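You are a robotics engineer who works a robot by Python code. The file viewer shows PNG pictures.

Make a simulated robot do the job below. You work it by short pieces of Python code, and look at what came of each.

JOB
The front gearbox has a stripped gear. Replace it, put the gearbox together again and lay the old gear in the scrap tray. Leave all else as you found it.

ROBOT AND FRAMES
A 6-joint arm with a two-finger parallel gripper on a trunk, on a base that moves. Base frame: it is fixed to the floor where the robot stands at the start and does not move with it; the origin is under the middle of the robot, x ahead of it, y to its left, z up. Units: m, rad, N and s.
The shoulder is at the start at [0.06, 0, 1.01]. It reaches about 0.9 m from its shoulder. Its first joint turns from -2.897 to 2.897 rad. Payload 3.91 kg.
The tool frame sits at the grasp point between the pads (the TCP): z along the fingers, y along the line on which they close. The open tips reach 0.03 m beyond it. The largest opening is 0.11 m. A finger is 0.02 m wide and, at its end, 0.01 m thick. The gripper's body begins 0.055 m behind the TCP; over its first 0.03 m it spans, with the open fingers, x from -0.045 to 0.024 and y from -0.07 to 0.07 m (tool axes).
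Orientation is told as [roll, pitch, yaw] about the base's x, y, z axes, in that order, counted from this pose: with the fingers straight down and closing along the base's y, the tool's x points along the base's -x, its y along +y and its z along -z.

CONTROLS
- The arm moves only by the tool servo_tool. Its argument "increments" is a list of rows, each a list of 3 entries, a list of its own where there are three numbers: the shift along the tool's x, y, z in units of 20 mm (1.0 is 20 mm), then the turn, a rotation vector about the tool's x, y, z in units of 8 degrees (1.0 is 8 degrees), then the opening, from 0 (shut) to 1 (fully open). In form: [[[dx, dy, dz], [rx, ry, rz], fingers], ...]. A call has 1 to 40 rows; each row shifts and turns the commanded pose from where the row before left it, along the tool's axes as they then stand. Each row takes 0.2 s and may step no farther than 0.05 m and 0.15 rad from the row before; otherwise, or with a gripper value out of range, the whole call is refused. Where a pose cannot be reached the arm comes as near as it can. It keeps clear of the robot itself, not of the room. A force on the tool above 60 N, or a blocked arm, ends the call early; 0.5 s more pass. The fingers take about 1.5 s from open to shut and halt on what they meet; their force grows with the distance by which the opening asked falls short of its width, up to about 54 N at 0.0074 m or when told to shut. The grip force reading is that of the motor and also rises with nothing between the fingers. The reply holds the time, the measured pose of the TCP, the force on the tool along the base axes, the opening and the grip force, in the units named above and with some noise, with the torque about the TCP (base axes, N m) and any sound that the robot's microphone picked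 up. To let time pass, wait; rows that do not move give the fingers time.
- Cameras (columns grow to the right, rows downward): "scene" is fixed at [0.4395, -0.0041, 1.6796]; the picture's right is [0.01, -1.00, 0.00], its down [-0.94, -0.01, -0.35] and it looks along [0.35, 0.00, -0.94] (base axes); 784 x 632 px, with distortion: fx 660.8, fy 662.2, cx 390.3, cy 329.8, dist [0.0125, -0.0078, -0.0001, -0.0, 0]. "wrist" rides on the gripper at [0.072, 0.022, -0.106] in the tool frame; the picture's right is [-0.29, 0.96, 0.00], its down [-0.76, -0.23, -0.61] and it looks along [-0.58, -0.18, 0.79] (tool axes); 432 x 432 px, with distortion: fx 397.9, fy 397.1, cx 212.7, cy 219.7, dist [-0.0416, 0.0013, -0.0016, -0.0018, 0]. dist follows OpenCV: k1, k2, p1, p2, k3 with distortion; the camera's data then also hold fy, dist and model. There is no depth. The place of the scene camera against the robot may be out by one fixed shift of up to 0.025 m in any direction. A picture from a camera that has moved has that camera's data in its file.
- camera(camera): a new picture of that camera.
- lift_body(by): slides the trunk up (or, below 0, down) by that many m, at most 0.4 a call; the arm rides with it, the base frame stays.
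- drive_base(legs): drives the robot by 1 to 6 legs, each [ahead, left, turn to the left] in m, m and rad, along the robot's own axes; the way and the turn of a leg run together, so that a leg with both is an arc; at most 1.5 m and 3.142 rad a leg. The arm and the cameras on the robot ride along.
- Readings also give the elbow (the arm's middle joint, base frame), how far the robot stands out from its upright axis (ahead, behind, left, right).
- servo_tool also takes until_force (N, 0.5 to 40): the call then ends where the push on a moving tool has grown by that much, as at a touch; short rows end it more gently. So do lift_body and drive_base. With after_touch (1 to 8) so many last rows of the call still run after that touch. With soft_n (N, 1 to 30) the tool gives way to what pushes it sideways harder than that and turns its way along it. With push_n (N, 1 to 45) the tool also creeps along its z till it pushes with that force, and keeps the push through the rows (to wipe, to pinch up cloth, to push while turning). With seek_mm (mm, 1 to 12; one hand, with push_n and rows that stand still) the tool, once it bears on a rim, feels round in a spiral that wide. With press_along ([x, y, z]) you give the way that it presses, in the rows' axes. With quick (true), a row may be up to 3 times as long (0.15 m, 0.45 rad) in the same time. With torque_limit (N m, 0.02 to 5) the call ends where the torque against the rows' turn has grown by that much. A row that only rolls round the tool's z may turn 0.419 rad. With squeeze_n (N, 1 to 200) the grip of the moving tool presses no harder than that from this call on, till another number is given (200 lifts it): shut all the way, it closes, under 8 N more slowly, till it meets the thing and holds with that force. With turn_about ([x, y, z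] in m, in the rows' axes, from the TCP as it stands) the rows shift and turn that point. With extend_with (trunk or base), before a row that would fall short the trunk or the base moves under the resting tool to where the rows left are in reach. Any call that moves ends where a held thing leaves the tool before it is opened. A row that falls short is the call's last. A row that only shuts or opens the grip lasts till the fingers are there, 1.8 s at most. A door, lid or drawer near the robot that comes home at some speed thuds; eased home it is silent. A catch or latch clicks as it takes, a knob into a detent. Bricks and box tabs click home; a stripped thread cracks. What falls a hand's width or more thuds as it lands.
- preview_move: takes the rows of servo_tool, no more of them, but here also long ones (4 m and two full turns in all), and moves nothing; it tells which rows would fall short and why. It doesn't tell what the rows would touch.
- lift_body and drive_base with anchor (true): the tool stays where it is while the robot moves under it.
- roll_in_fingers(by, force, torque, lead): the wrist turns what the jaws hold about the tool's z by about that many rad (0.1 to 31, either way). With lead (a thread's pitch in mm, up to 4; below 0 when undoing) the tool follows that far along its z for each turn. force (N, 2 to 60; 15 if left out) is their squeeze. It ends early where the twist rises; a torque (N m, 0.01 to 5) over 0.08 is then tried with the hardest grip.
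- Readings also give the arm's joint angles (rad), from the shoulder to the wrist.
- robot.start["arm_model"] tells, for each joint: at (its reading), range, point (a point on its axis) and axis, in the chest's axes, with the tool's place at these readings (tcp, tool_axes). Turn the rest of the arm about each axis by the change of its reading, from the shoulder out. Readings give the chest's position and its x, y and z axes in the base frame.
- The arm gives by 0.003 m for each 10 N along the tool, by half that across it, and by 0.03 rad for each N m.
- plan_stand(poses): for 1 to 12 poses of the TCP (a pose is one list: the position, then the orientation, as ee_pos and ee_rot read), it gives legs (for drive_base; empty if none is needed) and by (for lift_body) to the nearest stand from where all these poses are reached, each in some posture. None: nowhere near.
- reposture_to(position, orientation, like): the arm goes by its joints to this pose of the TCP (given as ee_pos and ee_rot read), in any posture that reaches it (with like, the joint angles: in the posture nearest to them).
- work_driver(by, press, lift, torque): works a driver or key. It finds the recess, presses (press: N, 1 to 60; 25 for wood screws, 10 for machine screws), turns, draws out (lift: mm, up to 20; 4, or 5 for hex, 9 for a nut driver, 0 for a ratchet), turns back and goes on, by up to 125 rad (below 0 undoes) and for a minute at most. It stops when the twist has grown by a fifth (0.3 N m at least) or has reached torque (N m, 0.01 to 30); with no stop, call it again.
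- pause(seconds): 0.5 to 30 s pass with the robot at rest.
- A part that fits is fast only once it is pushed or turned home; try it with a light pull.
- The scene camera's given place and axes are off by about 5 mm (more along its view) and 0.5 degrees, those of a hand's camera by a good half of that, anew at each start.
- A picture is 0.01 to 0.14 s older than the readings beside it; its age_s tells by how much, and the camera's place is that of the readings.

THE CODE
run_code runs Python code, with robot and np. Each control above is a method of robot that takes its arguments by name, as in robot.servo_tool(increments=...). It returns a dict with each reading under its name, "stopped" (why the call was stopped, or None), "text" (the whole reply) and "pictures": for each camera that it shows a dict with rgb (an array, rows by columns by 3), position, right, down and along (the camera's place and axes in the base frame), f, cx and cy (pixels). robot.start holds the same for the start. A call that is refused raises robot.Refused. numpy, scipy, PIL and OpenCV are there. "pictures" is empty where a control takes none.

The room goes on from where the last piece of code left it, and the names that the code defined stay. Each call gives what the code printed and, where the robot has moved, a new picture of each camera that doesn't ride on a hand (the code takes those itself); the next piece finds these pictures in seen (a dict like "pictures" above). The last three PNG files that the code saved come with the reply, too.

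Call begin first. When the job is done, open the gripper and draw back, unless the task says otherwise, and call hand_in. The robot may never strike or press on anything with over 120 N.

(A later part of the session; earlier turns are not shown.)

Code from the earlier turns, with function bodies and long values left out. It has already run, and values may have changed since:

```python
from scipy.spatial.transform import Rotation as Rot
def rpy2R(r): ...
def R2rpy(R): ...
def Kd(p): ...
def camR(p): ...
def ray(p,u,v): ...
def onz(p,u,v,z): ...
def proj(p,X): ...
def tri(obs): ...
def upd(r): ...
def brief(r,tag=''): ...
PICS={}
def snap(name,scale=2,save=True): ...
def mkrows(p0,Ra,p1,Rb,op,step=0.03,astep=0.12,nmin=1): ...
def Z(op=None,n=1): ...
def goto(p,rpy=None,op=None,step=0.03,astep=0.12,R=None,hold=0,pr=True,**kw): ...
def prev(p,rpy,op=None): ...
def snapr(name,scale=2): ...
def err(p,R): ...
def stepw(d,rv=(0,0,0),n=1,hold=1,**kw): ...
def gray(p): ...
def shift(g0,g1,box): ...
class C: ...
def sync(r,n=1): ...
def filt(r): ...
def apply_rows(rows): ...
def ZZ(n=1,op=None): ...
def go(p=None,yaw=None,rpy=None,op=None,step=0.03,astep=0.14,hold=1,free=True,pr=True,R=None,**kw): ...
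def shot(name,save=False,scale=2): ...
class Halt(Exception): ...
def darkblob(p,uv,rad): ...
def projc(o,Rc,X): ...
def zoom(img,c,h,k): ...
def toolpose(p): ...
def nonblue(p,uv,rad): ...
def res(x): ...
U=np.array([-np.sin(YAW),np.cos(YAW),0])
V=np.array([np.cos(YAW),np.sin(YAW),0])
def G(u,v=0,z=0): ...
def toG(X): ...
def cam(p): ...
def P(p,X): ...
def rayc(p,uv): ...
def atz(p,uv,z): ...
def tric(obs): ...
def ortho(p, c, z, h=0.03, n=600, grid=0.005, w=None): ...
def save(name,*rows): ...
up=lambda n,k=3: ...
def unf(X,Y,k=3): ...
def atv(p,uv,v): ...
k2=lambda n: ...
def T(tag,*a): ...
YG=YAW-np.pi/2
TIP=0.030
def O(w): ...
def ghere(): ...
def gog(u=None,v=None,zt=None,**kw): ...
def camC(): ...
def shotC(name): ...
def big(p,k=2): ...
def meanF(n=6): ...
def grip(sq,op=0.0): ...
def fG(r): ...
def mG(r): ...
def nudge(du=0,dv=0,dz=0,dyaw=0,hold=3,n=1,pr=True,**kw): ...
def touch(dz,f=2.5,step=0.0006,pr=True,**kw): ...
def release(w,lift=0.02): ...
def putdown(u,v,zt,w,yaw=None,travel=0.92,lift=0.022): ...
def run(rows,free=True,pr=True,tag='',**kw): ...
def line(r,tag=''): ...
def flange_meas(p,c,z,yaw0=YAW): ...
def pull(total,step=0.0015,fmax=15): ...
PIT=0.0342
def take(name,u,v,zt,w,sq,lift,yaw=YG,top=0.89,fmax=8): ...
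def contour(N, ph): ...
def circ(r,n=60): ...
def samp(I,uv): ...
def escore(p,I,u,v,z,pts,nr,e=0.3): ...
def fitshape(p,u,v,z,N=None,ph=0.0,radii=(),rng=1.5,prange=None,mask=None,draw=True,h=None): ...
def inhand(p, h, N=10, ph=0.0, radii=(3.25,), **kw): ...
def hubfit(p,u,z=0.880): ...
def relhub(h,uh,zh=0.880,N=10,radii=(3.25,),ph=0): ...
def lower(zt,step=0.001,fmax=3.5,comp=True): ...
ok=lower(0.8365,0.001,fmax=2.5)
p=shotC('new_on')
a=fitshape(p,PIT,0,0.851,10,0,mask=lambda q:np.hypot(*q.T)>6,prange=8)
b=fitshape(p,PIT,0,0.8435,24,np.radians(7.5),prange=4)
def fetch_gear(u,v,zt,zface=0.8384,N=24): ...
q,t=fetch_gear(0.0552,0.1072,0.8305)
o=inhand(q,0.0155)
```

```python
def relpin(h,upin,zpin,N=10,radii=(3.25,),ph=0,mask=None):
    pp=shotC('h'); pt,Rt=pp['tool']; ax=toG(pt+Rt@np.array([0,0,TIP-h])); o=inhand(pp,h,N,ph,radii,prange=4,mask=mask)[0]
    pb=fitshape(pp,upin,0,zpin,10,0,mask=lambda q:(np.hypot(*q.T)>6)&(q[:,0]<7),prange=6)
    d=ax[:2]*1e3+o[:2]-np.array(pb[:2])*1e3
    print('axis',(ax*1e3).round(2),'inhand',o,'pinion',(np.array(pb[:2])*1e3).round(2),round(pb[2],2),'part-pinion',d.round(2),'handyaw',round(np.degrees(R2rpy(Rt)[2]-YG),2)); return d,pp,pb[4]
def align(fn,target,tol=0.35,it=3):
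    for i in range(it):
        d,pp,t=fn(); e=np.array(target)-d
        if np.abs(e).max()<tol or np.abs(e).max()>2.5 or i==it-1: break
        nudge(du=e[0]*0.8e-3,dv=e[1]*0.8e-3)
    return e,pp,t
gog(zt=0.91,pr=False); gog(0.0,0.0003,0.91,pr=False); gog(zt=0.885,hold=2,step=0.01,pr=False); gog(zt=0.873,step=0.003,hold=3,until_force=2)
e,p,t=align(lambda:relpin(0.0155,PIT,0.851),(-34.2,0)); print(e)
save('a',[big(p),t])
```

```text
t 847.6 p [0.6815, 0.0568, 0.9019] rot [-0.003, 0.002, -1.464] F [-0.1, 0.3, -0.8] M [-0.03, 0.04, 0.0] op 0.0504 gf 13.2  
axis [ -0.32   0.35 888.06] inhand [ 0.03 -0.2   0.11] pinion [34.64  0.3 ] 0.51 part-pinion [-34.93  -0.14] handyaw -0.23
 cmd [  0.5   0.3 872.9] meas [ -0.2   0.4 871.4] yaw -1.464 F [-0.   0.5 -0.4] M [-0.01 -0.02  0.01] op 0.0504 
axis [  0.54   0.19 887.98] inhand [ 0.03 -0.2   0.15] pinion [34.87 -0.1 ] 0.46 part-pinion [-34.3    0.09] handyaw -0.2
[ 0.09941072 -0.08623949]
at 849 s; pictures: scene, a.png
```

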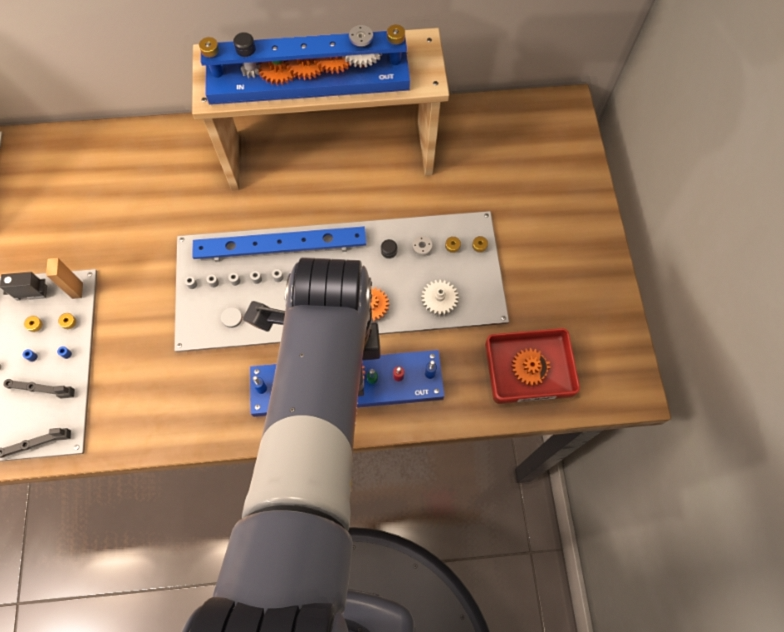

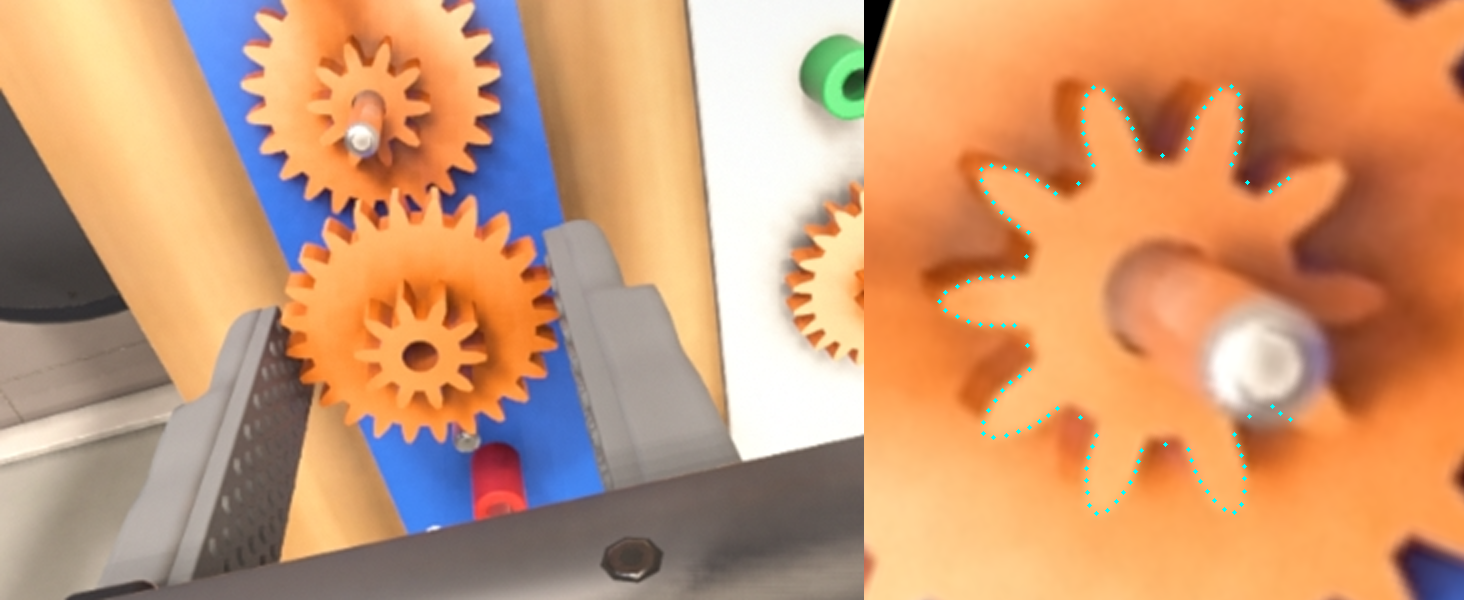

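```python
ok=lower(0.864,0.001)
if ok: ok=lower(0.851,0.003)
if ok: ok=lower(0.840,0.001,fmax=2.5)
p=shotC('g2_seat'); save('a',[big(PICS['g2_grip']),big(p)])
```

```text
cmd [  0.5   0.3 871.9] meas [ -0.5  -0.2 870.1] yaw -1.464 F [-0.2 -0.2 -0.2] M [-0.02 -0.02  0.02] op 0.0504 
 cmd [  0.5   0.3 870.9] meas [  1.3   0.1 869.4] yaw -1.464 F [ 0.2 -0.2 -0.5] M [ 0.01 -0.01 -0.03] op 0.0504 
 cmd [  0.5   0.3 869.9] meas [  1.9   0.8 869.5] yaw -1.464 F [ 0.2 -0.2 -0.3] M [-0.01  0.01 -0.02] op 0.0504 
 cmd [  0.5   0.3 868.9] meas [ -0.1   1.2 867.4] yaw -1.464 F [ 0.1  0.1 -0.1] M [0.02 0.01 0.01] op 0.0504 
 cmd [  0.5   0.3 867.9] meas [  1.    0.7 867.1] yaw -1.464 F [-0.2  0.1 -0.3] M [0.06 0.02 0.01] op 0.0504 
 cmd [  0.5   0.3 866.9] meas [  0.    0.9 866.4] yaw -1.464 F [-0.7 -0.3 -0.3] M [-0.01  0.01  0.  ] op 0.0504 
 cmd [  0.5   0.3 865.9] meas [ -0.    1.1 865.7] yaw -1.464 F [-0.8 -1.1  0.2] M [ 0.02 -0.06  0.02] op 0.0504 
 cmd [  0.5   0.2 864.9] meas [ -0.    1.1 865.7] yaw -1.464 F [-0.8 -0.8  0.3] M [ 0.04 -0.05  0.  ] op 0.0504 
 cmd [  0.5   0.2 864. ] meas [  1.5  -0.1 863.4] yaw -1.464 F [-1.4  0.1  0. ] M [-0.01 -0.04  0.02] op 0.0504 
 cmd [  0.5   0.2 861. ] meas [  1.6  -0.1 861.2] yaw -1.464 F [-1.1 -0.1 -0.3] M [ 0.01 -0.03 -0.03] op 0.0504 
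 cmd [  0.4   0.2 858. ] meas [  2.   -0.4 857.9] yaw -1.464 F [-0.6  0.8 -0.6] M [-0.01 -0.04  0.01] op 0.0504 
 cmd [  0.4   0.2 855. ] meas [  1.5  -0.3 855.7] yaw -1.464 F [-1.1 -0.3 -0. ] M [ 0.03 -0.06 -0.01] op 0.0504 
 cmd [  0.3   0.2 852. ] meas [  1.3   0.9 853.4] yaw -1.464 F [-1.3  0.9  0.3] M [-0.02 -0.05 -0.01] op 0.0504 
 cmd [  0.2   0.2 851. ] meas [  1.3   1.1 853.1] yaw -1.464 F [-1.3 -0.5  0. ] M [ 0.03 -0.02  0.  ] op 0.0504 
 cmd [  0.2   0.2 850. ] meas [  0.9   0.5 848.3] yaw -1.464 F [ 0.2 -0.1 -0.1] M [ 0.01 -0.01  0.  ] op 0.0504 
 cmd [  0.2   0.2 849. ] meas [  0.9   0.8 848. ] yaw -1.464 F [-0.7 -0.4  0. ] M [0.03 0.03 0.01] op 0.0504 
 cmd [  0.2   0.2 848. ] meas [  0.1   0.5 847.8] yaw -1.464 F [ 0.1  0.7 -0. ] M [-0.04  0.02  0.01] op 0.0504 
 cmd [  0.2   0.2 847. ] meas [ -0.6   0.3 847.7] yaw -1.464 F [-0.1 -0.2 -0. ] M [-0.02  0.05  0.01] op 0.0504 
 cmd [  0.2   0.2 846. ] meas [  0.2   0.4 845.2] yaw -1.464 F [-0.2  0.1 -0.1] M [-0.03 -0.    0.  ] op 0.0504 
 cmd [  0.2   0.2 845. ] meas [ -1.1   0.7 844.9] yaw -1.464 F [ 0.2 -0.4  0.2] M [ 0.   -0.02 -0.01] op 0.0504 
 cmd [  0.2   0.2 844. ] meas [ -0.3   1.4 843.1] yaw -1.464 F [ 0.   0.2 -0.2] M [-0.03 -0.04  0.  ] op 0.0504 
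 cmd [  0.2   0.2 843. ] meas [  0.1   1.4 842.5] yaw -1.464 F [-0.7 -1.3  0.3] M [0. 0. 0.] op 0.0504 
 cmd [  0.2   0.  842. ] meas [  0.1   1.4 842.5] yaw -1.464 F [-0.8 -1.4 -0.1] M [ 0.03 -0.03  0.03] op 0.0504 
 cmd [  0.2  -0.1 841. ] meas [ -0.3   1.1 842.1] yaw -1.464 F [0.4 0.9 2.2] M [-0.03  0.03  0.  ] op 0.0504 
 cmd [  0.2  -0.1 840. ] meas [ -0.2   0.9 842. ] yaw -1.465 F [-0.7  0.6  6. ] M [-0.04 -0.02  0.02] op 0.0504 
resistance
at 876 s; pictures: scene, a.png
```

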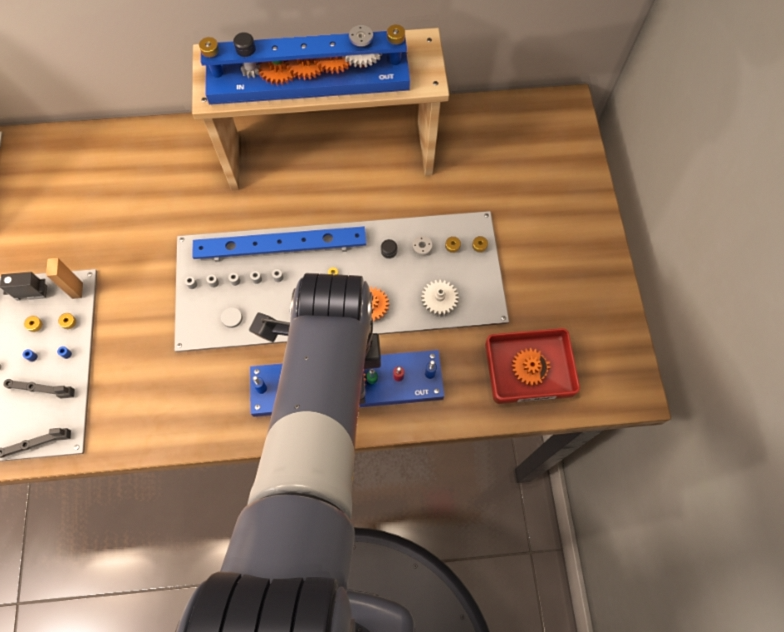

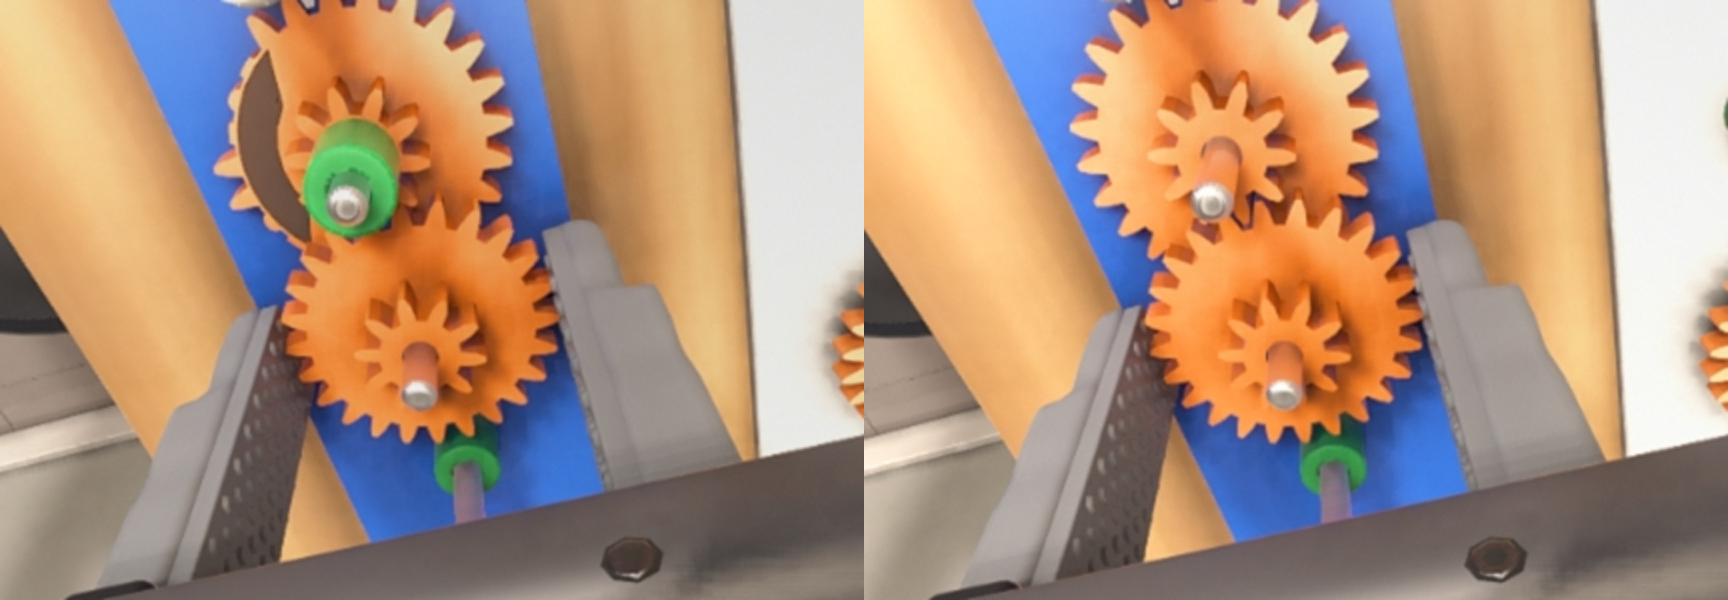

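```python
nudge(dz=0.0018); release(0.062,0.04)
def fetch_round(u,v,zt,zface,radii,w,sq,yaw=YG,hov=0.024):
    gog(zt=0.91,pr=False); gog(u,v,0.91,yaw=yaw,op=O(w),pr=False); gog(zt=zface+hov-0.012,hold=3,pr=False)
    q=shotC('h'); f=fitshape(q,u,v,zface,None,0,radii,rng=2.0); pt=toG(q['tool'][0])
    print('found',np.round(f[:2],4),round(f[3],2),'tool',pt.round(4))
    gog(f[0],f[1],pr=False)
    r=gog(zt=zt,step=0.003,until_force=3,hold=2,pr=False); line(r)
    if r['stopped']: raise Halt('x')
    grip(sq); pull(0.004,0.002,6)
    gog(zt=0.87,step=0.006,hold=2,pr=False); return shotC('h'),f[4]
q,t=fetch_round(0.0072,0.095,0.8282,0.8385,(3.25,7.0),0.026,10)
mk=lambda q:q[:,1]<4.5
o=inhand(q,0.0105,None,0,(3.25,7.0),mask=mk,h=None) if False else inhand(q,0.0105,None,0,(3.25,7.0),mask=mk)
print(o[0],'ref',inhand(PICS['grn_hand'],0.0105,None,0,(3.25,7.0),mask=mk)[0])
save('a',[big(q),t],[o[1]])
```

```text
cmd [  0.2  -0.1 841.8] meas [  0.1   1.2 842.1] yaw -1.464 F [-0.2 -0.8  1. ] M [-0.02 -0.01  0.01] op 0.0504 
open cmd [  0.2  -0.1 841.8] meas [ -0.4   1.  841.2] yaw -1.466 F [0.1 0.  0.4] M [ 0.01  0.03 -0.04] op 0.0625 
up cmd [  0.2  -0.2 881.8] meas [  0.2  -1.  881.2] yaw -1.466 F [0.3 0.4 0. ] M [-0.01 -0.04  0.01] op 0.0625 
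found [0.0066 0.0956] 6.89 tool [0.0076 0.0953 0.8802]
 cmd [  6.6  95.7 828.1] meas [  6.8  95.7 827.5] yaw -1.458 F [-0.1 -0.3 -0.5] M [0.03 0.   0.02] op 0.0262 
meanF [-0.06, 0.17, -0.07] M [0.0, 0.0, -0.01] op 0.0134 gf 10.1 p [0.0083 0.0957 0.8262] cmd [0.0066 0.0957 0.8281]
 cmd [  6.6  95.7 830.1] meas [  7.1  96.1 827.9] yaw -1.457 F [ 0.2  0.2 -0.2] M [-0.01  0.04 -0.01] op 0.0134 
 cmd [  6.6  95.7 832.1] meas [  6.3  95.7 829.3] yaw -1.457 F [ 0.1 -0.4 -0.1] M [-0.02  0.03  0.  ] op 0.0134 
[ 0.79 -0.52  0.34] ref [ 0.54 -0.16  0.88]
at 893 s; pictures: scene, a.png
```

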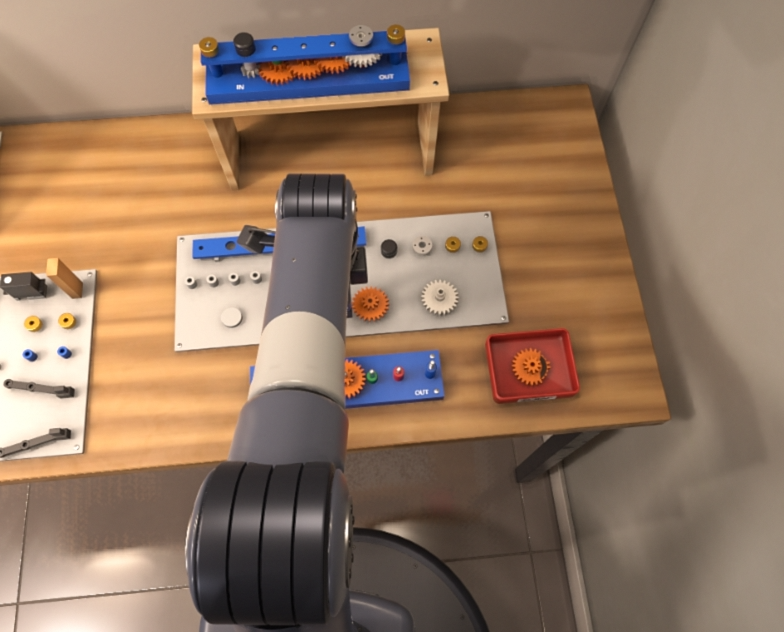

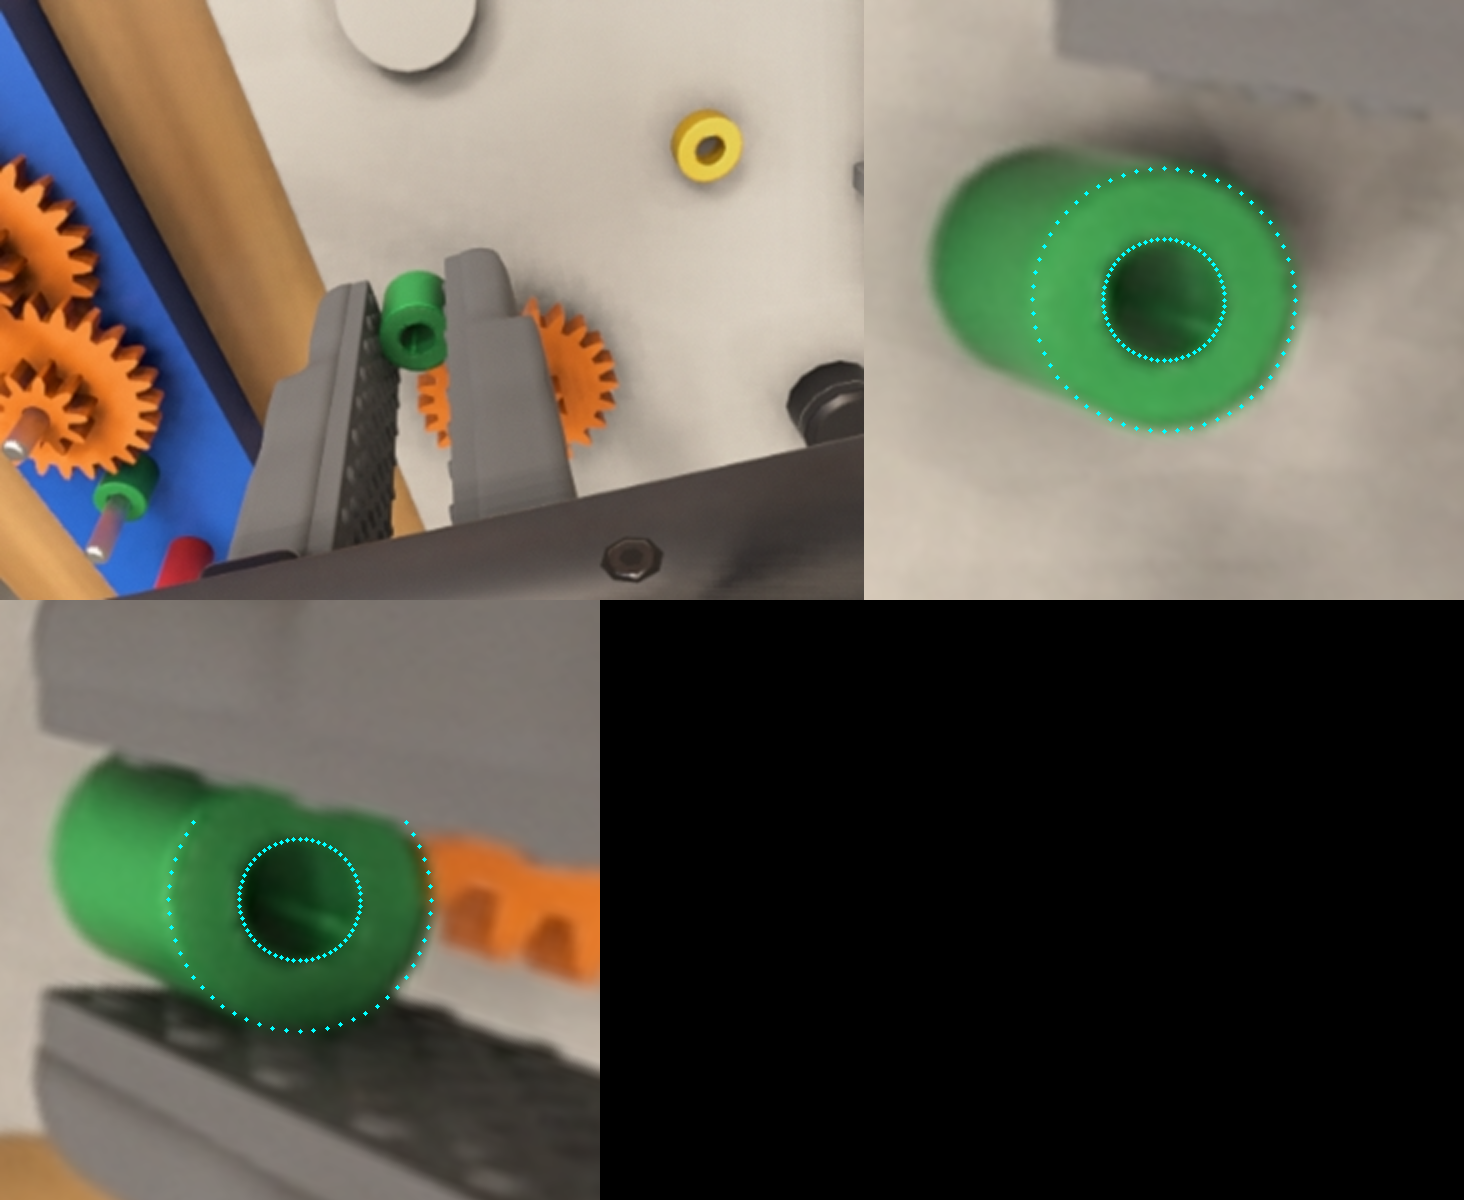

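```python
def relhub(h,uh,zh=0.880,N=10,radii=(3.25,),ph=0,mask=None):
    pp=shotC('h'); pt,Rt=pp['tool']; ax=toG(pt+Rt@np.array([0,0,TIP-h])); o=inhand(pp,h,N,ph,radii,prange=4,mask=mask)[0]; hb=hubfit(pp,uh,zh)
    d=ax[:2]*1e3+o[:2]-np.array(hb[:2])*1e3
    print('axis',(ax*1e3).round(2),'inhand',o,'hub',(np.array(hb[:2])*1e3).round(2),'part-hub',d.round(2)); return d,pp,hb[4]
gog(zt=0.91,pr=False); gog(PIT-0.001,0.0005,0.91,pr=False); gog(zt=0.888,hold=2,step=0.01,pr=False); gog(zt=0.878,step=0.003,hold=3,until_force=2)
e,p,t=align(lambda:relhub(0.0111,2*PIT,N=None,radii=(3.25,7.0),mask=mk),(-34.2,0)); print(e)
if np.abs(e).max()<0.8:
    ok=lower(0.869,0.001,fmax=2.5)
    if ok: ok=lower(0.858,0.003,fmax=2.5)
    if ok: ok=lower(0.852,0.001,fmax=2.0)
q=shotC('h'); save('a',[big(p),big(q)])
```

```text
t 898.2 p [0.6775, 0.0928, 0.9065] rot [0.001, -0.002, -1.457] F [0.3, 0.6, 0.3] M [0.03, 0.01, -0.02] op 0.0134 gf 10.0  
axis [ 33.85   0.58 888.31] inhand [ 1.17 -0.46  0.29] hub [68.26  0.11] part-hub [-33.24   0.  ]
 cmd [ 32.7   0.4 877.9] meas [ 33.5  -0.3 876.4] yaw -1.457 F [-0.3 -0.3 -0.1] M [-0.03 -0.   -0.01] op 0.0134 
axis [ 32.79   0.4  888.38] inhand [ 1.19 -0.51 -0.14] hub [68.52  0.48] part-hub [-34.54  -0.58]
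 cmd [ 33.    0.9 877.9] meas [ 34.    0.1 876. ] yaw -1.457 F [0.4 0.  0. ] M [-0.    0.01 -0.05] op 0.0134 
axis [ 33.13   0.88 888.18] inhand [ 1.19 -0.5  -0.53] hub [68.42  0.46] part-hub [-34.1   -0.08]
[-0.09981353  0.08022115]
 cmd [ 33.    0.9 876.9] meas [ 33.9   0.1 876. ] yaw -1.457 F [-0.1 -0.1  0. ] M [-0.01  0.02  0.  ] op 0.0134 
 cmd [ 33.    0.9 875.9] meas [ 32.2   0.8 874.4] yaw -1.457 F [ 0.1 -0.1 -0.3] M [ 0.01  0.01 -0.01] op 0.0134 
 cmd [ 33.    0.9 874.9] meas [ 32.7   1.3 874.1] yaw -1.457 F [0.1 0.2 0.1] M [-0.01  0.03 -0.02] op 0.0134 
 cmd [ 33.    0.9 873.9] meas [ 31.5   0.1 873.4] yaw -1.457 F [-0.3 -0.2  0.1] M [0. 0. 0.] op 0.0134 
 cmd [ 33.    0.9 872.9] meas [ 32.3  -0.2 871.6] yaw -1.457 F [-0.2 -0.1 -0.1] M [-0.    0.01  0.03] op 0.0134 
 cmd [ 33.    0.9 871.9] meas [ 31.8   0.1 871.3] yaw -1.457 F [ 0.3 -0.7  0. ] M [ 0.01  0.02 -0.04] op 0.0134 
 cmd [ 33.    0.9 870.9] meas [ 32.4   0.7 870. ] yaw -1.457 F [-0.3 -0.9  0.1] M [ 0.02 -0.01  0.01] op 0.0134 
 cmd [ 33.    0.9 869.9] meas [ 32.4   0.3 869.4] yaw -1.457 F [ 0.7 -1.1  0.7] M [ 0.04  0.03 -0.01] op 0.0134 
 cmd [ 33.    0.8 869. ] meas [ 32.8   0.3 869.2] yaw -1.457 F [ 0.2 -1.1  0.4] M [ 0.06 -0.   -0.01] op 0.0134 
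 cmd [ 33.    0.8 866. ] meas [ 32.9   0.7 865.4] yaw -1.457 F [ 0.  -0.5  0.3] M [0. 0. 0.] op 0.0134 
 cmd [ 33.    0.8 863. ] meas [ 33.9   0.2 861.9] yaw -1.457 F [-0.8 -1.4  0.3] M [0.01 0.   0.01] op 0.0134 
 cmd [ 33.    0.7 860. ] meas [ 33.6   0.7 859.2] yaw -1.457 F [ 0.  -0.1  0. ] M [0.02 0.01 0.02] op 0.0134 
 cmd [ 33.    0.7 858. ] meas [ 33.   -0.4 858.1] yaw -1.457 F [-0.4 -0.9  0.5] M [ 0.    0.   -0.03] op 0.0134 
 cmd [ 33.    0.7 857. ] meas [ 32.9   1.2 857.5] yaw -1.457 F [ 1.1 -1.5  0.4] M [ 0.05  0.05 -0.03] op 0.0134 
 cmd [ 33.1   0.5 856. ] meas [ 32.7  -1.4 853.8] yaw -1.457 F [ 0.4 -0.4 -0.1] M [ 0.   -0.02  0.02] op 0.0134 
 cmd [ 33.1   0.5 855. ] meas [ 32.7   1.  853.6] yaw -1.457 F [ 0.1 -0.1 -0.2] M [ 0.02 -0.01  0.  ] op 0.0134 
 cmd [ 33.1   0.5 854. ] meas [ 32.7   0.2 852.6] yaw -1.457 F [-0.1 -0.6  0.1] M [0.03 0.   0.  ] op 0.0134 
 cmd [ 33.1   0.5 853. ] meas [ 32.9   1.4 852.3] yaw -1.457 F [-0.9 -0.9  2.2] M [ 0.01 -0.01 -0.01] op 0.0134 
resistance
at 920 s; pictures: scene, a.png
```

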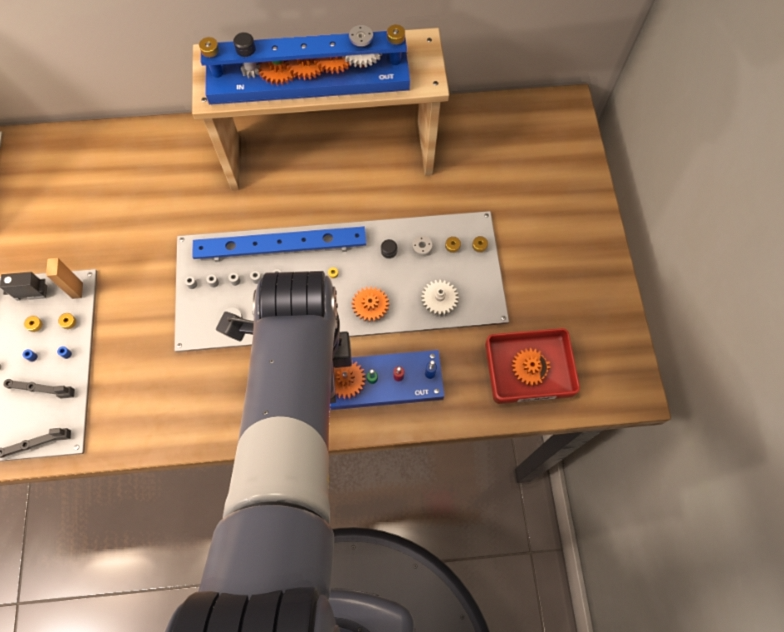

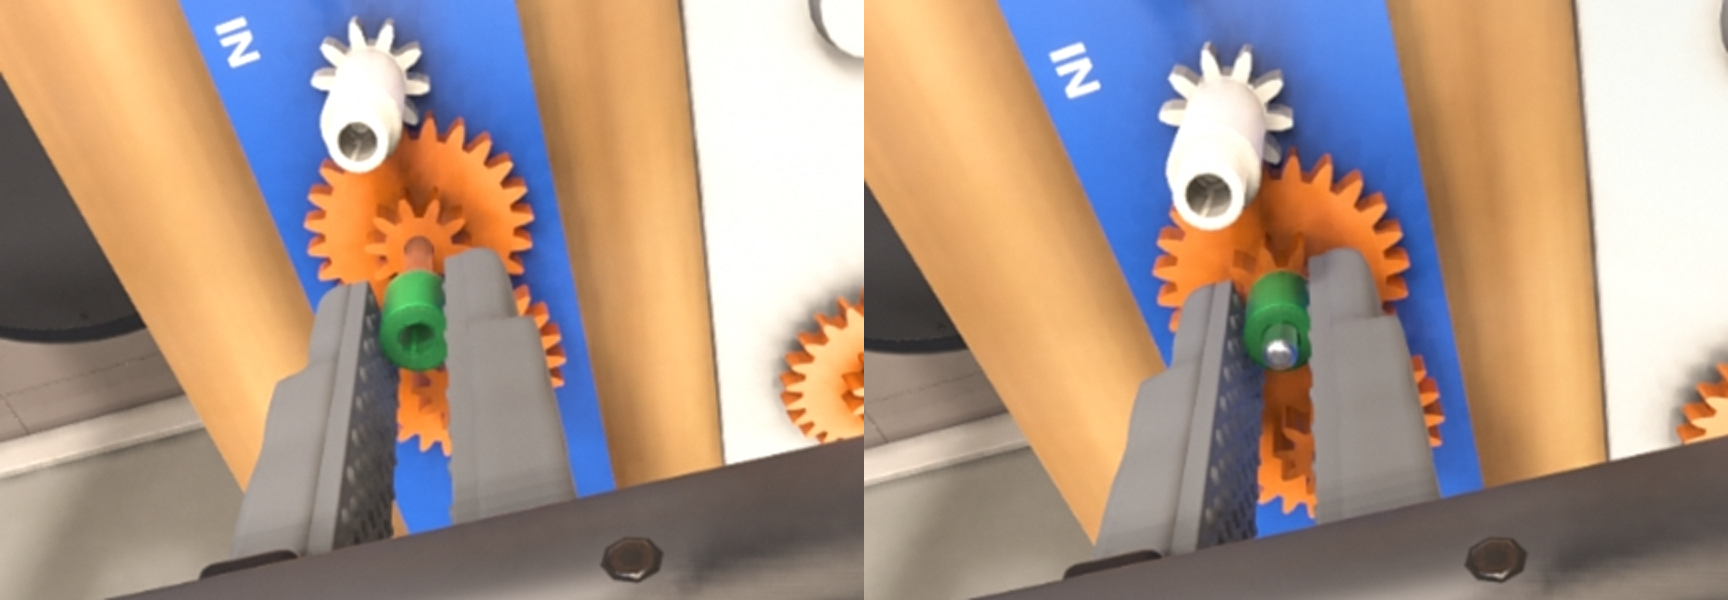

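```python
def nudge(du=0,dv=0,dz=0,dyaw=0,hold=3,n=1,pr=True,**kw):
    d=U*du+V*dv+[0,0,dz]
    rows=mkrows(C.p,C.R,C.p+d,Rot.from_rotvec([0,0,dyaw]).as_matrix()@C.R,C.op,0.03,0.12,nmin=n)+ZZ(hold)
    r=run(rows,free=False,pr=False,**kw)
    if np.abs(fG(r)).max()<0.8 and not r['stopped'] and np.linalg.norm(d)>5e-4:
        C.p[2]+=(r['ee_pos'][2]-C.p[2])/15
    if pr: line(r)
    return r
nudge(dz=0.0007); release(0.026,0.035); p0=shotC('h')
q,t=fetch_gear(-0.0402,0.1071,0.8305)
o=inhand(q,0.0155); print(o[0],'ref',inhand(PICS['g3_clear'],0.0155)[0])
gog(zt=0.91,pr=False); gog(-PIT-o[0][0]*1e-3,0.0003,0.91,pr=False); gog(zt=0.885,hold=2,step=0.01,pr=False); gog(zt=0.873,step=0.003,hold=3,until_force=2)
e,p,t=align(lambda:relpin(0.0155,0,0.858),(-34.2,0)); print(e)
save('a',[big(p0),big(q)],[big(p),t])
```

```text
cmd [ 33.1   0.5 853.7] meas [ 32.9   1.4 852.8] yaw -1.457 F [ 0.2 -1.5  0.3] M [0.   0.   0.03] op 0.0134 
open cmd [ 33.1   0.5 853.7] meas [ 33.8   0.  853.7] yaw -1.457 F [-0.  -0.2 -0.2] M [0.02 0.01 0.  ] op 0.0263 
up cmd [ 33.1   0.5 888.6] meas [ 33.5   0.3 888.2] yaw -1.457 F [-0.1  0.  -0.1] M [ 0.    0.   -0.01] op 0.0263 
found [-0.04    0.1071  7.4556] tool [-0.0413  0.1066  0.8903]
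 cmd [-40.1 107.1 830.4] meas [-40.1 107.3 829.8] yaw -1.457 F [ 0.1  0.1 -0.1] M [ 0.02  0.01 -0.02] op 0.0625 
meanF [0.14, -0.09, -0.12] M [0.0, 0.02, 0.02] op 0.0506 gf 12.4 p [-0.0403  0.1072  0.8301] cmd [-0.0401  0.1071  0.8304]
 cmd [-40.1 107.1 832.4] meas [-40.1 107.3 832.1] yaw -1.464 F [ 0.1 -0.2 -0.3] M [ 0.02 -0.01  0.03] op 0.0506 
 cmd [-40.1 107.1 834.4] meas [-39.9 107.6 834.1] yaw -1.464 F [-0.2 -0.2 -0.2] M [ 0.   -0.02 -0.01] op 0.0506 
[ 0.52 -0.19  0.24] ref [ 0.31 -0.1   0.02]
 t 942.7 p [0.6848, 0.0231, 0.9035] rot [0.002, 0.004, -1.464] F [0.4, -0.6, 1.1] M [0.04, -0.02, 0.01] op 0.0506 gf 13.2  
axis [-34.91   0.28 888.44] inhand [ 0.53 -0.18  0.22] pinion [0.09 0.57] -0.13 part-pinion [-34.47  -0.47] handyaw -0.22
 cmd [-34.5   0.6 873. ] meas [-35.1   0.2 873.6] yaw -1.464 F [ 0.5 -0.1 -0.2] M [-0.02 -0.04  0.03] op 0.0506 
axis [-34.85   0.49 888.49] inhand [ 0.54 -0.19  0.24] pinion [0.15 0.78] -0.1 part-pinion [-34.47  -0.48] handyaw -0.22
 cmd [-34.3   1.  873. ] meas [-34.6   0.4 873.7] yaw -1.464 F [-0.   0.1 -0. ] M [ 0.02  0.   -0.01] op 0.0506 
axis [-34.57   0.74 888.29] inhand [ 0.52 -0.16  0.14] pinion [0.05 0.36] -0.03 part-pinion [-34.09   0.22] handyaw -0.19
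[-0.10528536 -0.22245224]
at 945 s; pictures: scene, a.png
```

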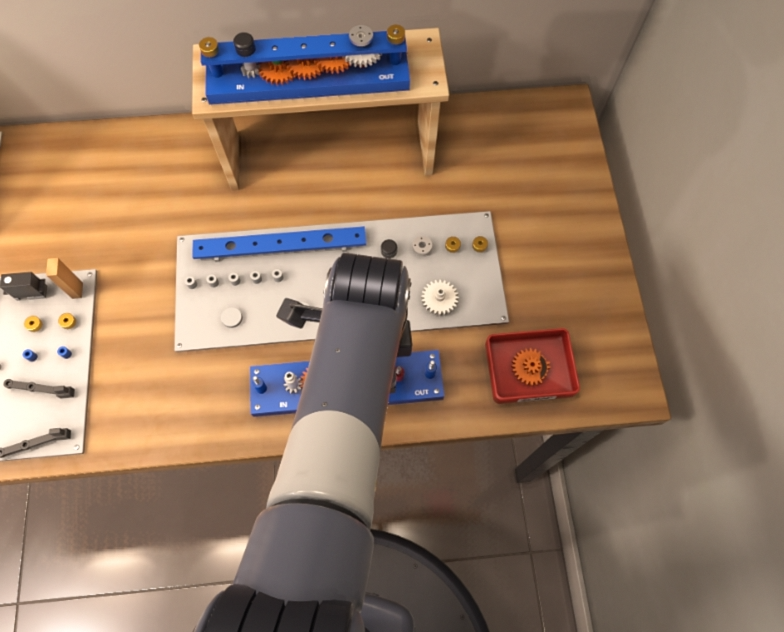

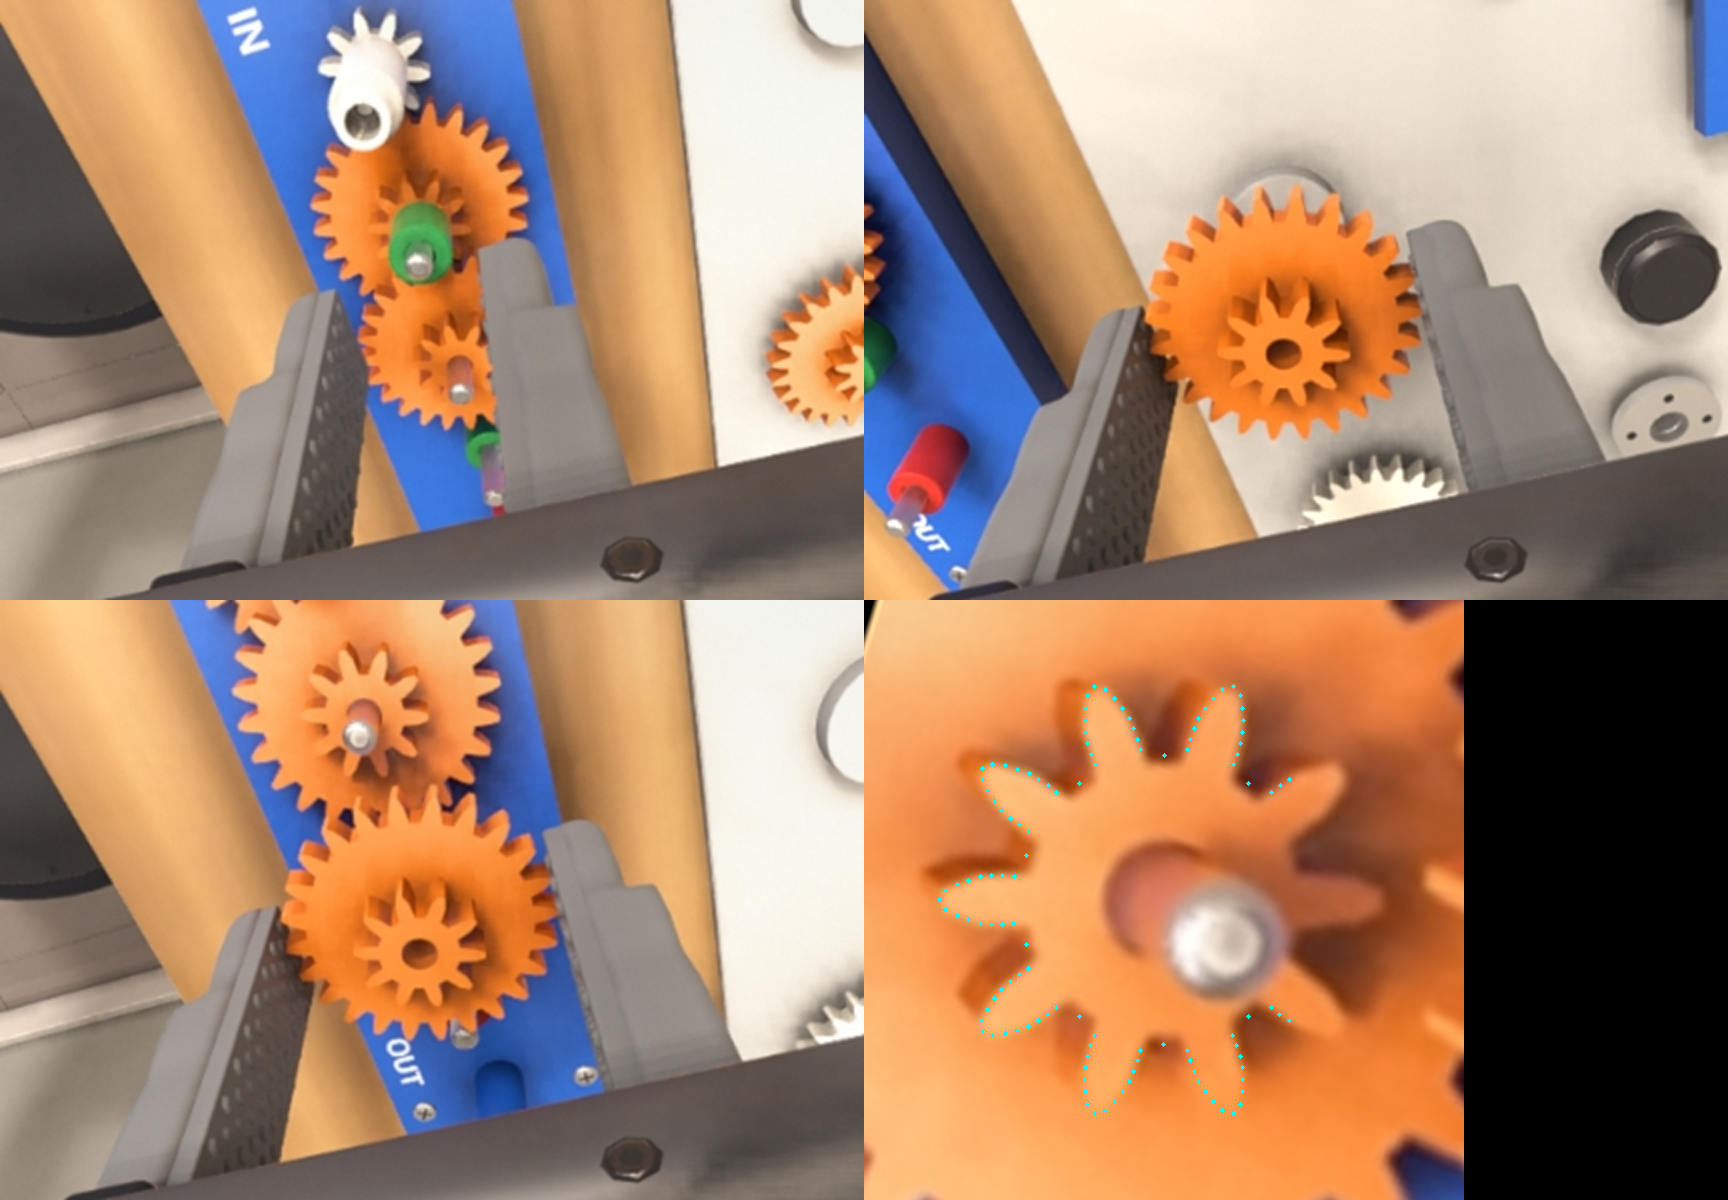

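```python
nudge(dv=-0.0002,du=-0.0001)
ok=lower(0.864,0.001)
if ok: ok=lower(0.858,0.003)
if ok: ok=lower(0.847,0.001,fmax=2.0)
p=shotC('g3_seat'); save('a',[big(PICS['g3_grip']),big(p)])
```

```text
cmd [-34.4   0.8 873. ] meas [-34.6   0.4 873.7] yaw -1.464 F [-0.2  0.1 -0.2] M [-0.02  0.02 -0.05] op 0.0506 
 cmd [-34.4   0.8 872.1] meas [-34.4   0.9 872.5] yaw -1.464 F [-0.3  0.2 -0.3] M [-0.02  0.01  0.06] op 0.0506 
 cmd [-34.4   0.8 871.1] meas [-34.2   1.4 872.1] yaw -1.464 F [-0.1  0.2 -0.4] M [-0.01 -0.03  0.  ] op 0.0506 
 cmd [-34.4   0.8 870.2] meas [-33.8   1.9 871.1] yaw -1.464 F [-0.1 -0.2 -0.4] M [ 0.02  0.03 -0.02] op 0.0506 
 cmd [-34.4   0.8 869.2] meas [-34.    2.  869.5] yaw -1.464 F [-0.  -0.2 -0.3] M [ 0.03  0.01 -0.02] op 0.0506 
 cmd [-34.4   0.8 868.3] meas [-34.5   0.1 868.8] yaw -1.464 F [-0.1 -0.   0.1] M [ 0.   -0.01  0.  ] op 0.0506 
 cmd [-34.4   0.8 867.3] meas [-34.8   0.8 867.6] yaw -1.464 F [ 0.1 -0.3 -0.3] M [ 0.03  0.   -0.02] op 0.0506 
 cmd [-34.4   0.8 866.3] meas [-34.6   1.  867.2] yaw -1.464 F [ 0.1 -1.  -0.2] M [0.03 0.   0.  ] op 0.0506 
 cmd [-34.4   0.8 865.3] meas [-34.6   0.7 865.8] yaw -1.465 F [-0.2 -1.3  0.4] M [0.07 0.02 0.  ] op 0.0506 
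 cmd [-34.4   0.7 864.3] meas [-34.5   0.7 865.6] yaw -1.465 F [-0.4 -1.6  0.6] M [ 0.06 -0.01 -0.02] op 0.0506 
 cmd [-34.4   0.5 864. ] meas [-34.2   1.  864.1] yaw -1.465 F [-0.9 -2.1  0.4] M [ 0.07 -0.03  0.03] op 0.0506 
 cmd [-34.4   0.5 861. ] meas [-34.6   1.  861.8] yaw -1.465 F [-1.1 -1.5  0.8] M [ 0.06 -0.04  0.05] op 0.0506 
 cmd [-34.5   0.4 858. ] meas [-34.2   0.1 858.7] yaw -1.465 F [-0.9 -1.9  0. ] M [ 0.08 -0.03  0.  ] op 0.0506 
 cmd [-34.5   0.4 857. ] meas [-33.9   1.4 857.7] yaw -1.465 F [-1.2 -1.4  0.6] M [ 0.05 -0.02 -0.03] op 0.0506 
 cmd [-34.6   0.3 856. ] meas [-33.6   0.2 856.4] yaw -1.465 F [-0.5  0.4  0. ] M [0.01 0.01 0.  ] op 0.0506 
 cmd [-34.6   0.3 855.1] meas [-33.9   0.6 855.9] yaw -1.465 F [-0.3 -0.3 -0. ] M [0.02 0.01 0.02] op 0.0506 
 cmd [-34.6   0.3 854.1] meas [-34.4  -0.5 854.4] yaw -1.465 F [-0.9  0.   0.2] M [-0.02 -0.01 -0.02] op 0.0506 
 cmd [-34.6   0.3 853.1] meas [-34.1   0.6 852.8] yaw -1.465 F [-0.3  0.1  0.2] M [ 0.   -0.01  0.02] op 0.0506 
 cmd [-34.6   0.3 852.1] meas [-34.3  -0.7 850.9] yaw -1.465 F [-0.9 -1.   0.1] M [ 0.03 -0.04  0.01] op 0.0506 
 cmd [-34.6   0.3 851.1] meas [-34.2  -1.2 850.6] yaw -1.465 F [-0.9  0.3  0.1] M [-0.03 -0.01  0.01] op 0.0506 
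 cmd [-34.6   0.3 850. ] meas [-34.5   0.3 849.6] yaw -1.465 F [ 0.1  0.  -0.2] M [-0.01 -0.02  0.  ] op 0.0506 
 cmd [-34.6   0.3 849. ] meas [-34.1   0.4 849.1] yaw -1.465 F [ 0.2 -0.2  0.4] M [0.02 0.03 0.01] op 0.0506 
 cmd [-34.6   0.3 848. ] meas [-34.8  -0.  850. ] yaw -1.465 F [-0.5  0.8  3.4] M [-0.04 -0.06  0.  ] op 0.0506 
resistance
at 970 s; pictures: scene, a.png
```

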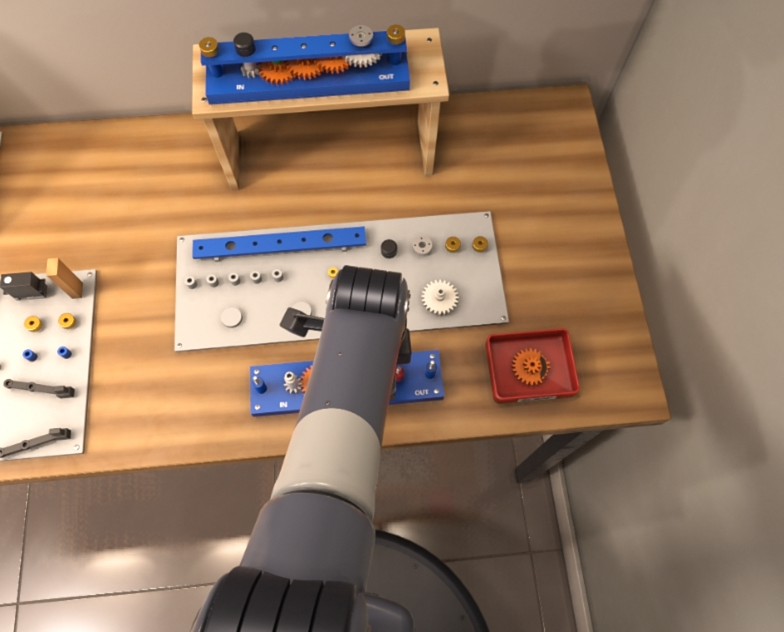

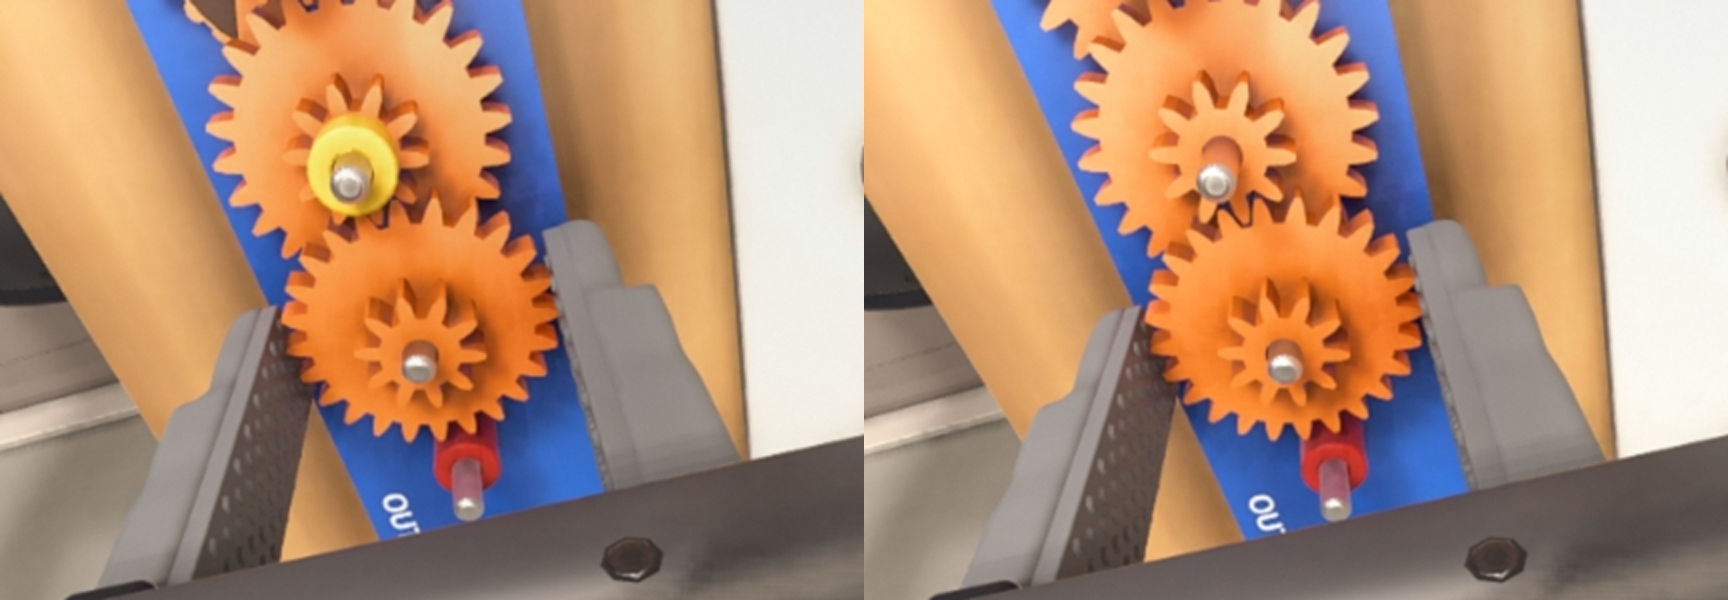

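```python
nudge(dz=0.001); release(0.062,0.035)
q,t0=fetch_round(0.0075,0.162,0.8266,0.8315,(3.25,7.0),0.024,10)
o=inhand(q,0.005,None,0,(3.25,7.0),mask=mk); print(o[0],'ref',inhand(PICS['yel_hand'],0.0058,None,0,(3.25,7.0),mask=mk)[0])
gog(zt=0.91,pr=False); gog(-o[0][0]*1e-3,0.0003,0.91,pr=False); gog(zt=0.885,hold=2,step=0.01,pr=False); gog(zt=0.876,step=0.003,hold=3,until_force=2)
def relpin2(h,upin,zpin,N=None,radii=(3.25,7.0),mask=mk):
    pp=shotC('h'); pt,Rt=pp['tool']; ax=toG(pt+Rt@np.array([0,0,TIP-h])); o=inhand(pp,h,N,0,radii,prange=4,mask=mask)[0]
    pb=fitshape(pp,upin,0,zpin,10,0,mask=lambda q:(np.hypot(q[:,0]-3.5,q[:,1]+1.5)>8.5)&(np.hypot(*q.T)>7.8)&(q[:,0]<6),prange=6)
    d=ax[:2]*1e3+o[:2]-np.array(pb[:2])*1e3
    print('axis',(ax*1e3).round(2),'inhand',o,'pinion',(np.array(pb[:2])*1e3).round(2),round(pb[2],2),'part-pinion',d.round(2)); return d,pp,pb[4]
e,p,t=align(lambda:relpin2(0.005,PIT,0.851),(-34.3,0)); print(e)
save('a',[big(q),o[1]],[big(p),t])
```

```text
cmd [-34.6   0.3 849. ] meas [-34.8   0.4 850.1] yaw -1.465 F [-0.  -0.6  1.2] M [ 0.02 -0.03 -0.05] op 0.0506 
open cmd [-34.6   0.3 849. ] meas [-34.9  -0.3 848.9] yaw -1.464 F [-0.  -0.2  0.2] M [-0.01 -0.01 -0.05] op 0.0625 
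up cmd [-34.6   0.2 884.1] meas [-35.   -0.1 884.5] yaw -1.464 F [ 0.  -0.2 -0.2] M [ 0.01 -0.02  0.02] op 0.0625 
found [0.0075 0.1608] 8.79 tool [0.0077 0.1634 0.8738]
 cmd [  7.6 160.9 826.5] meas [  8.5 161.2 826. ] yaw -1.461 F [ 0. -0.  0.] M [-0.04 -0.07  0.01] op 0.0239 
meanF [0.27, -0.08, 1.25] M [0.03, -0.01, -0.01] op 0.013 gf 13.4 p [0.0076 0.1622 0.8268] cmd [0.0076 0.1609 0.8265]
 cmd [  7.6 160.9 828.6] meas [  7.6 162.  828.7] yaw -1.461 F [ 0.   0.3 -0.1] M [-0.01  0.03  0.01] op 0.013 
 cmd [  7.6 160.9 830.6] meas [  7.9 160.3 831.1] yaw -1.461 F [ 0.  -0.1 -0.2] M [-0.    0.02  0.  ] op 0.013 
[-0.04 -0.16  0.59] ref [ 0.41 -0.18  0.7 ]
 t 994.4 p [0.6806, 0.0587, 0.9061] rot [-0.003, -0.003, -1.461] F [0.6, 0.4, 0.1] M [0.0, -0.01, 0.02] op 0.013 gf 13.5  
axis [ -0.1    0.25 881.47] inhand [ 0.03 -0.09  0.36] pinion [34.58  0.15] 0.47 part-pinion [-34.65   0.01]
 cmd [  0.4   0.3 876. ] meas [  0.8  -0.  876.2] yaw -1.461 F [-0.1 -0.3 -0.3] M [-0.01 -0.01 -0.01] op 0.013 
axis [  0.03   0.26 881.52] inhand [ 0.04 -0.12 -0.14] pinion [34.71  0.12] 0.43 part-pinion [-34.63   0.02]
[ 0.33322776 -0.0194241 ]
at 995 s; pictures: scene, a.png
```

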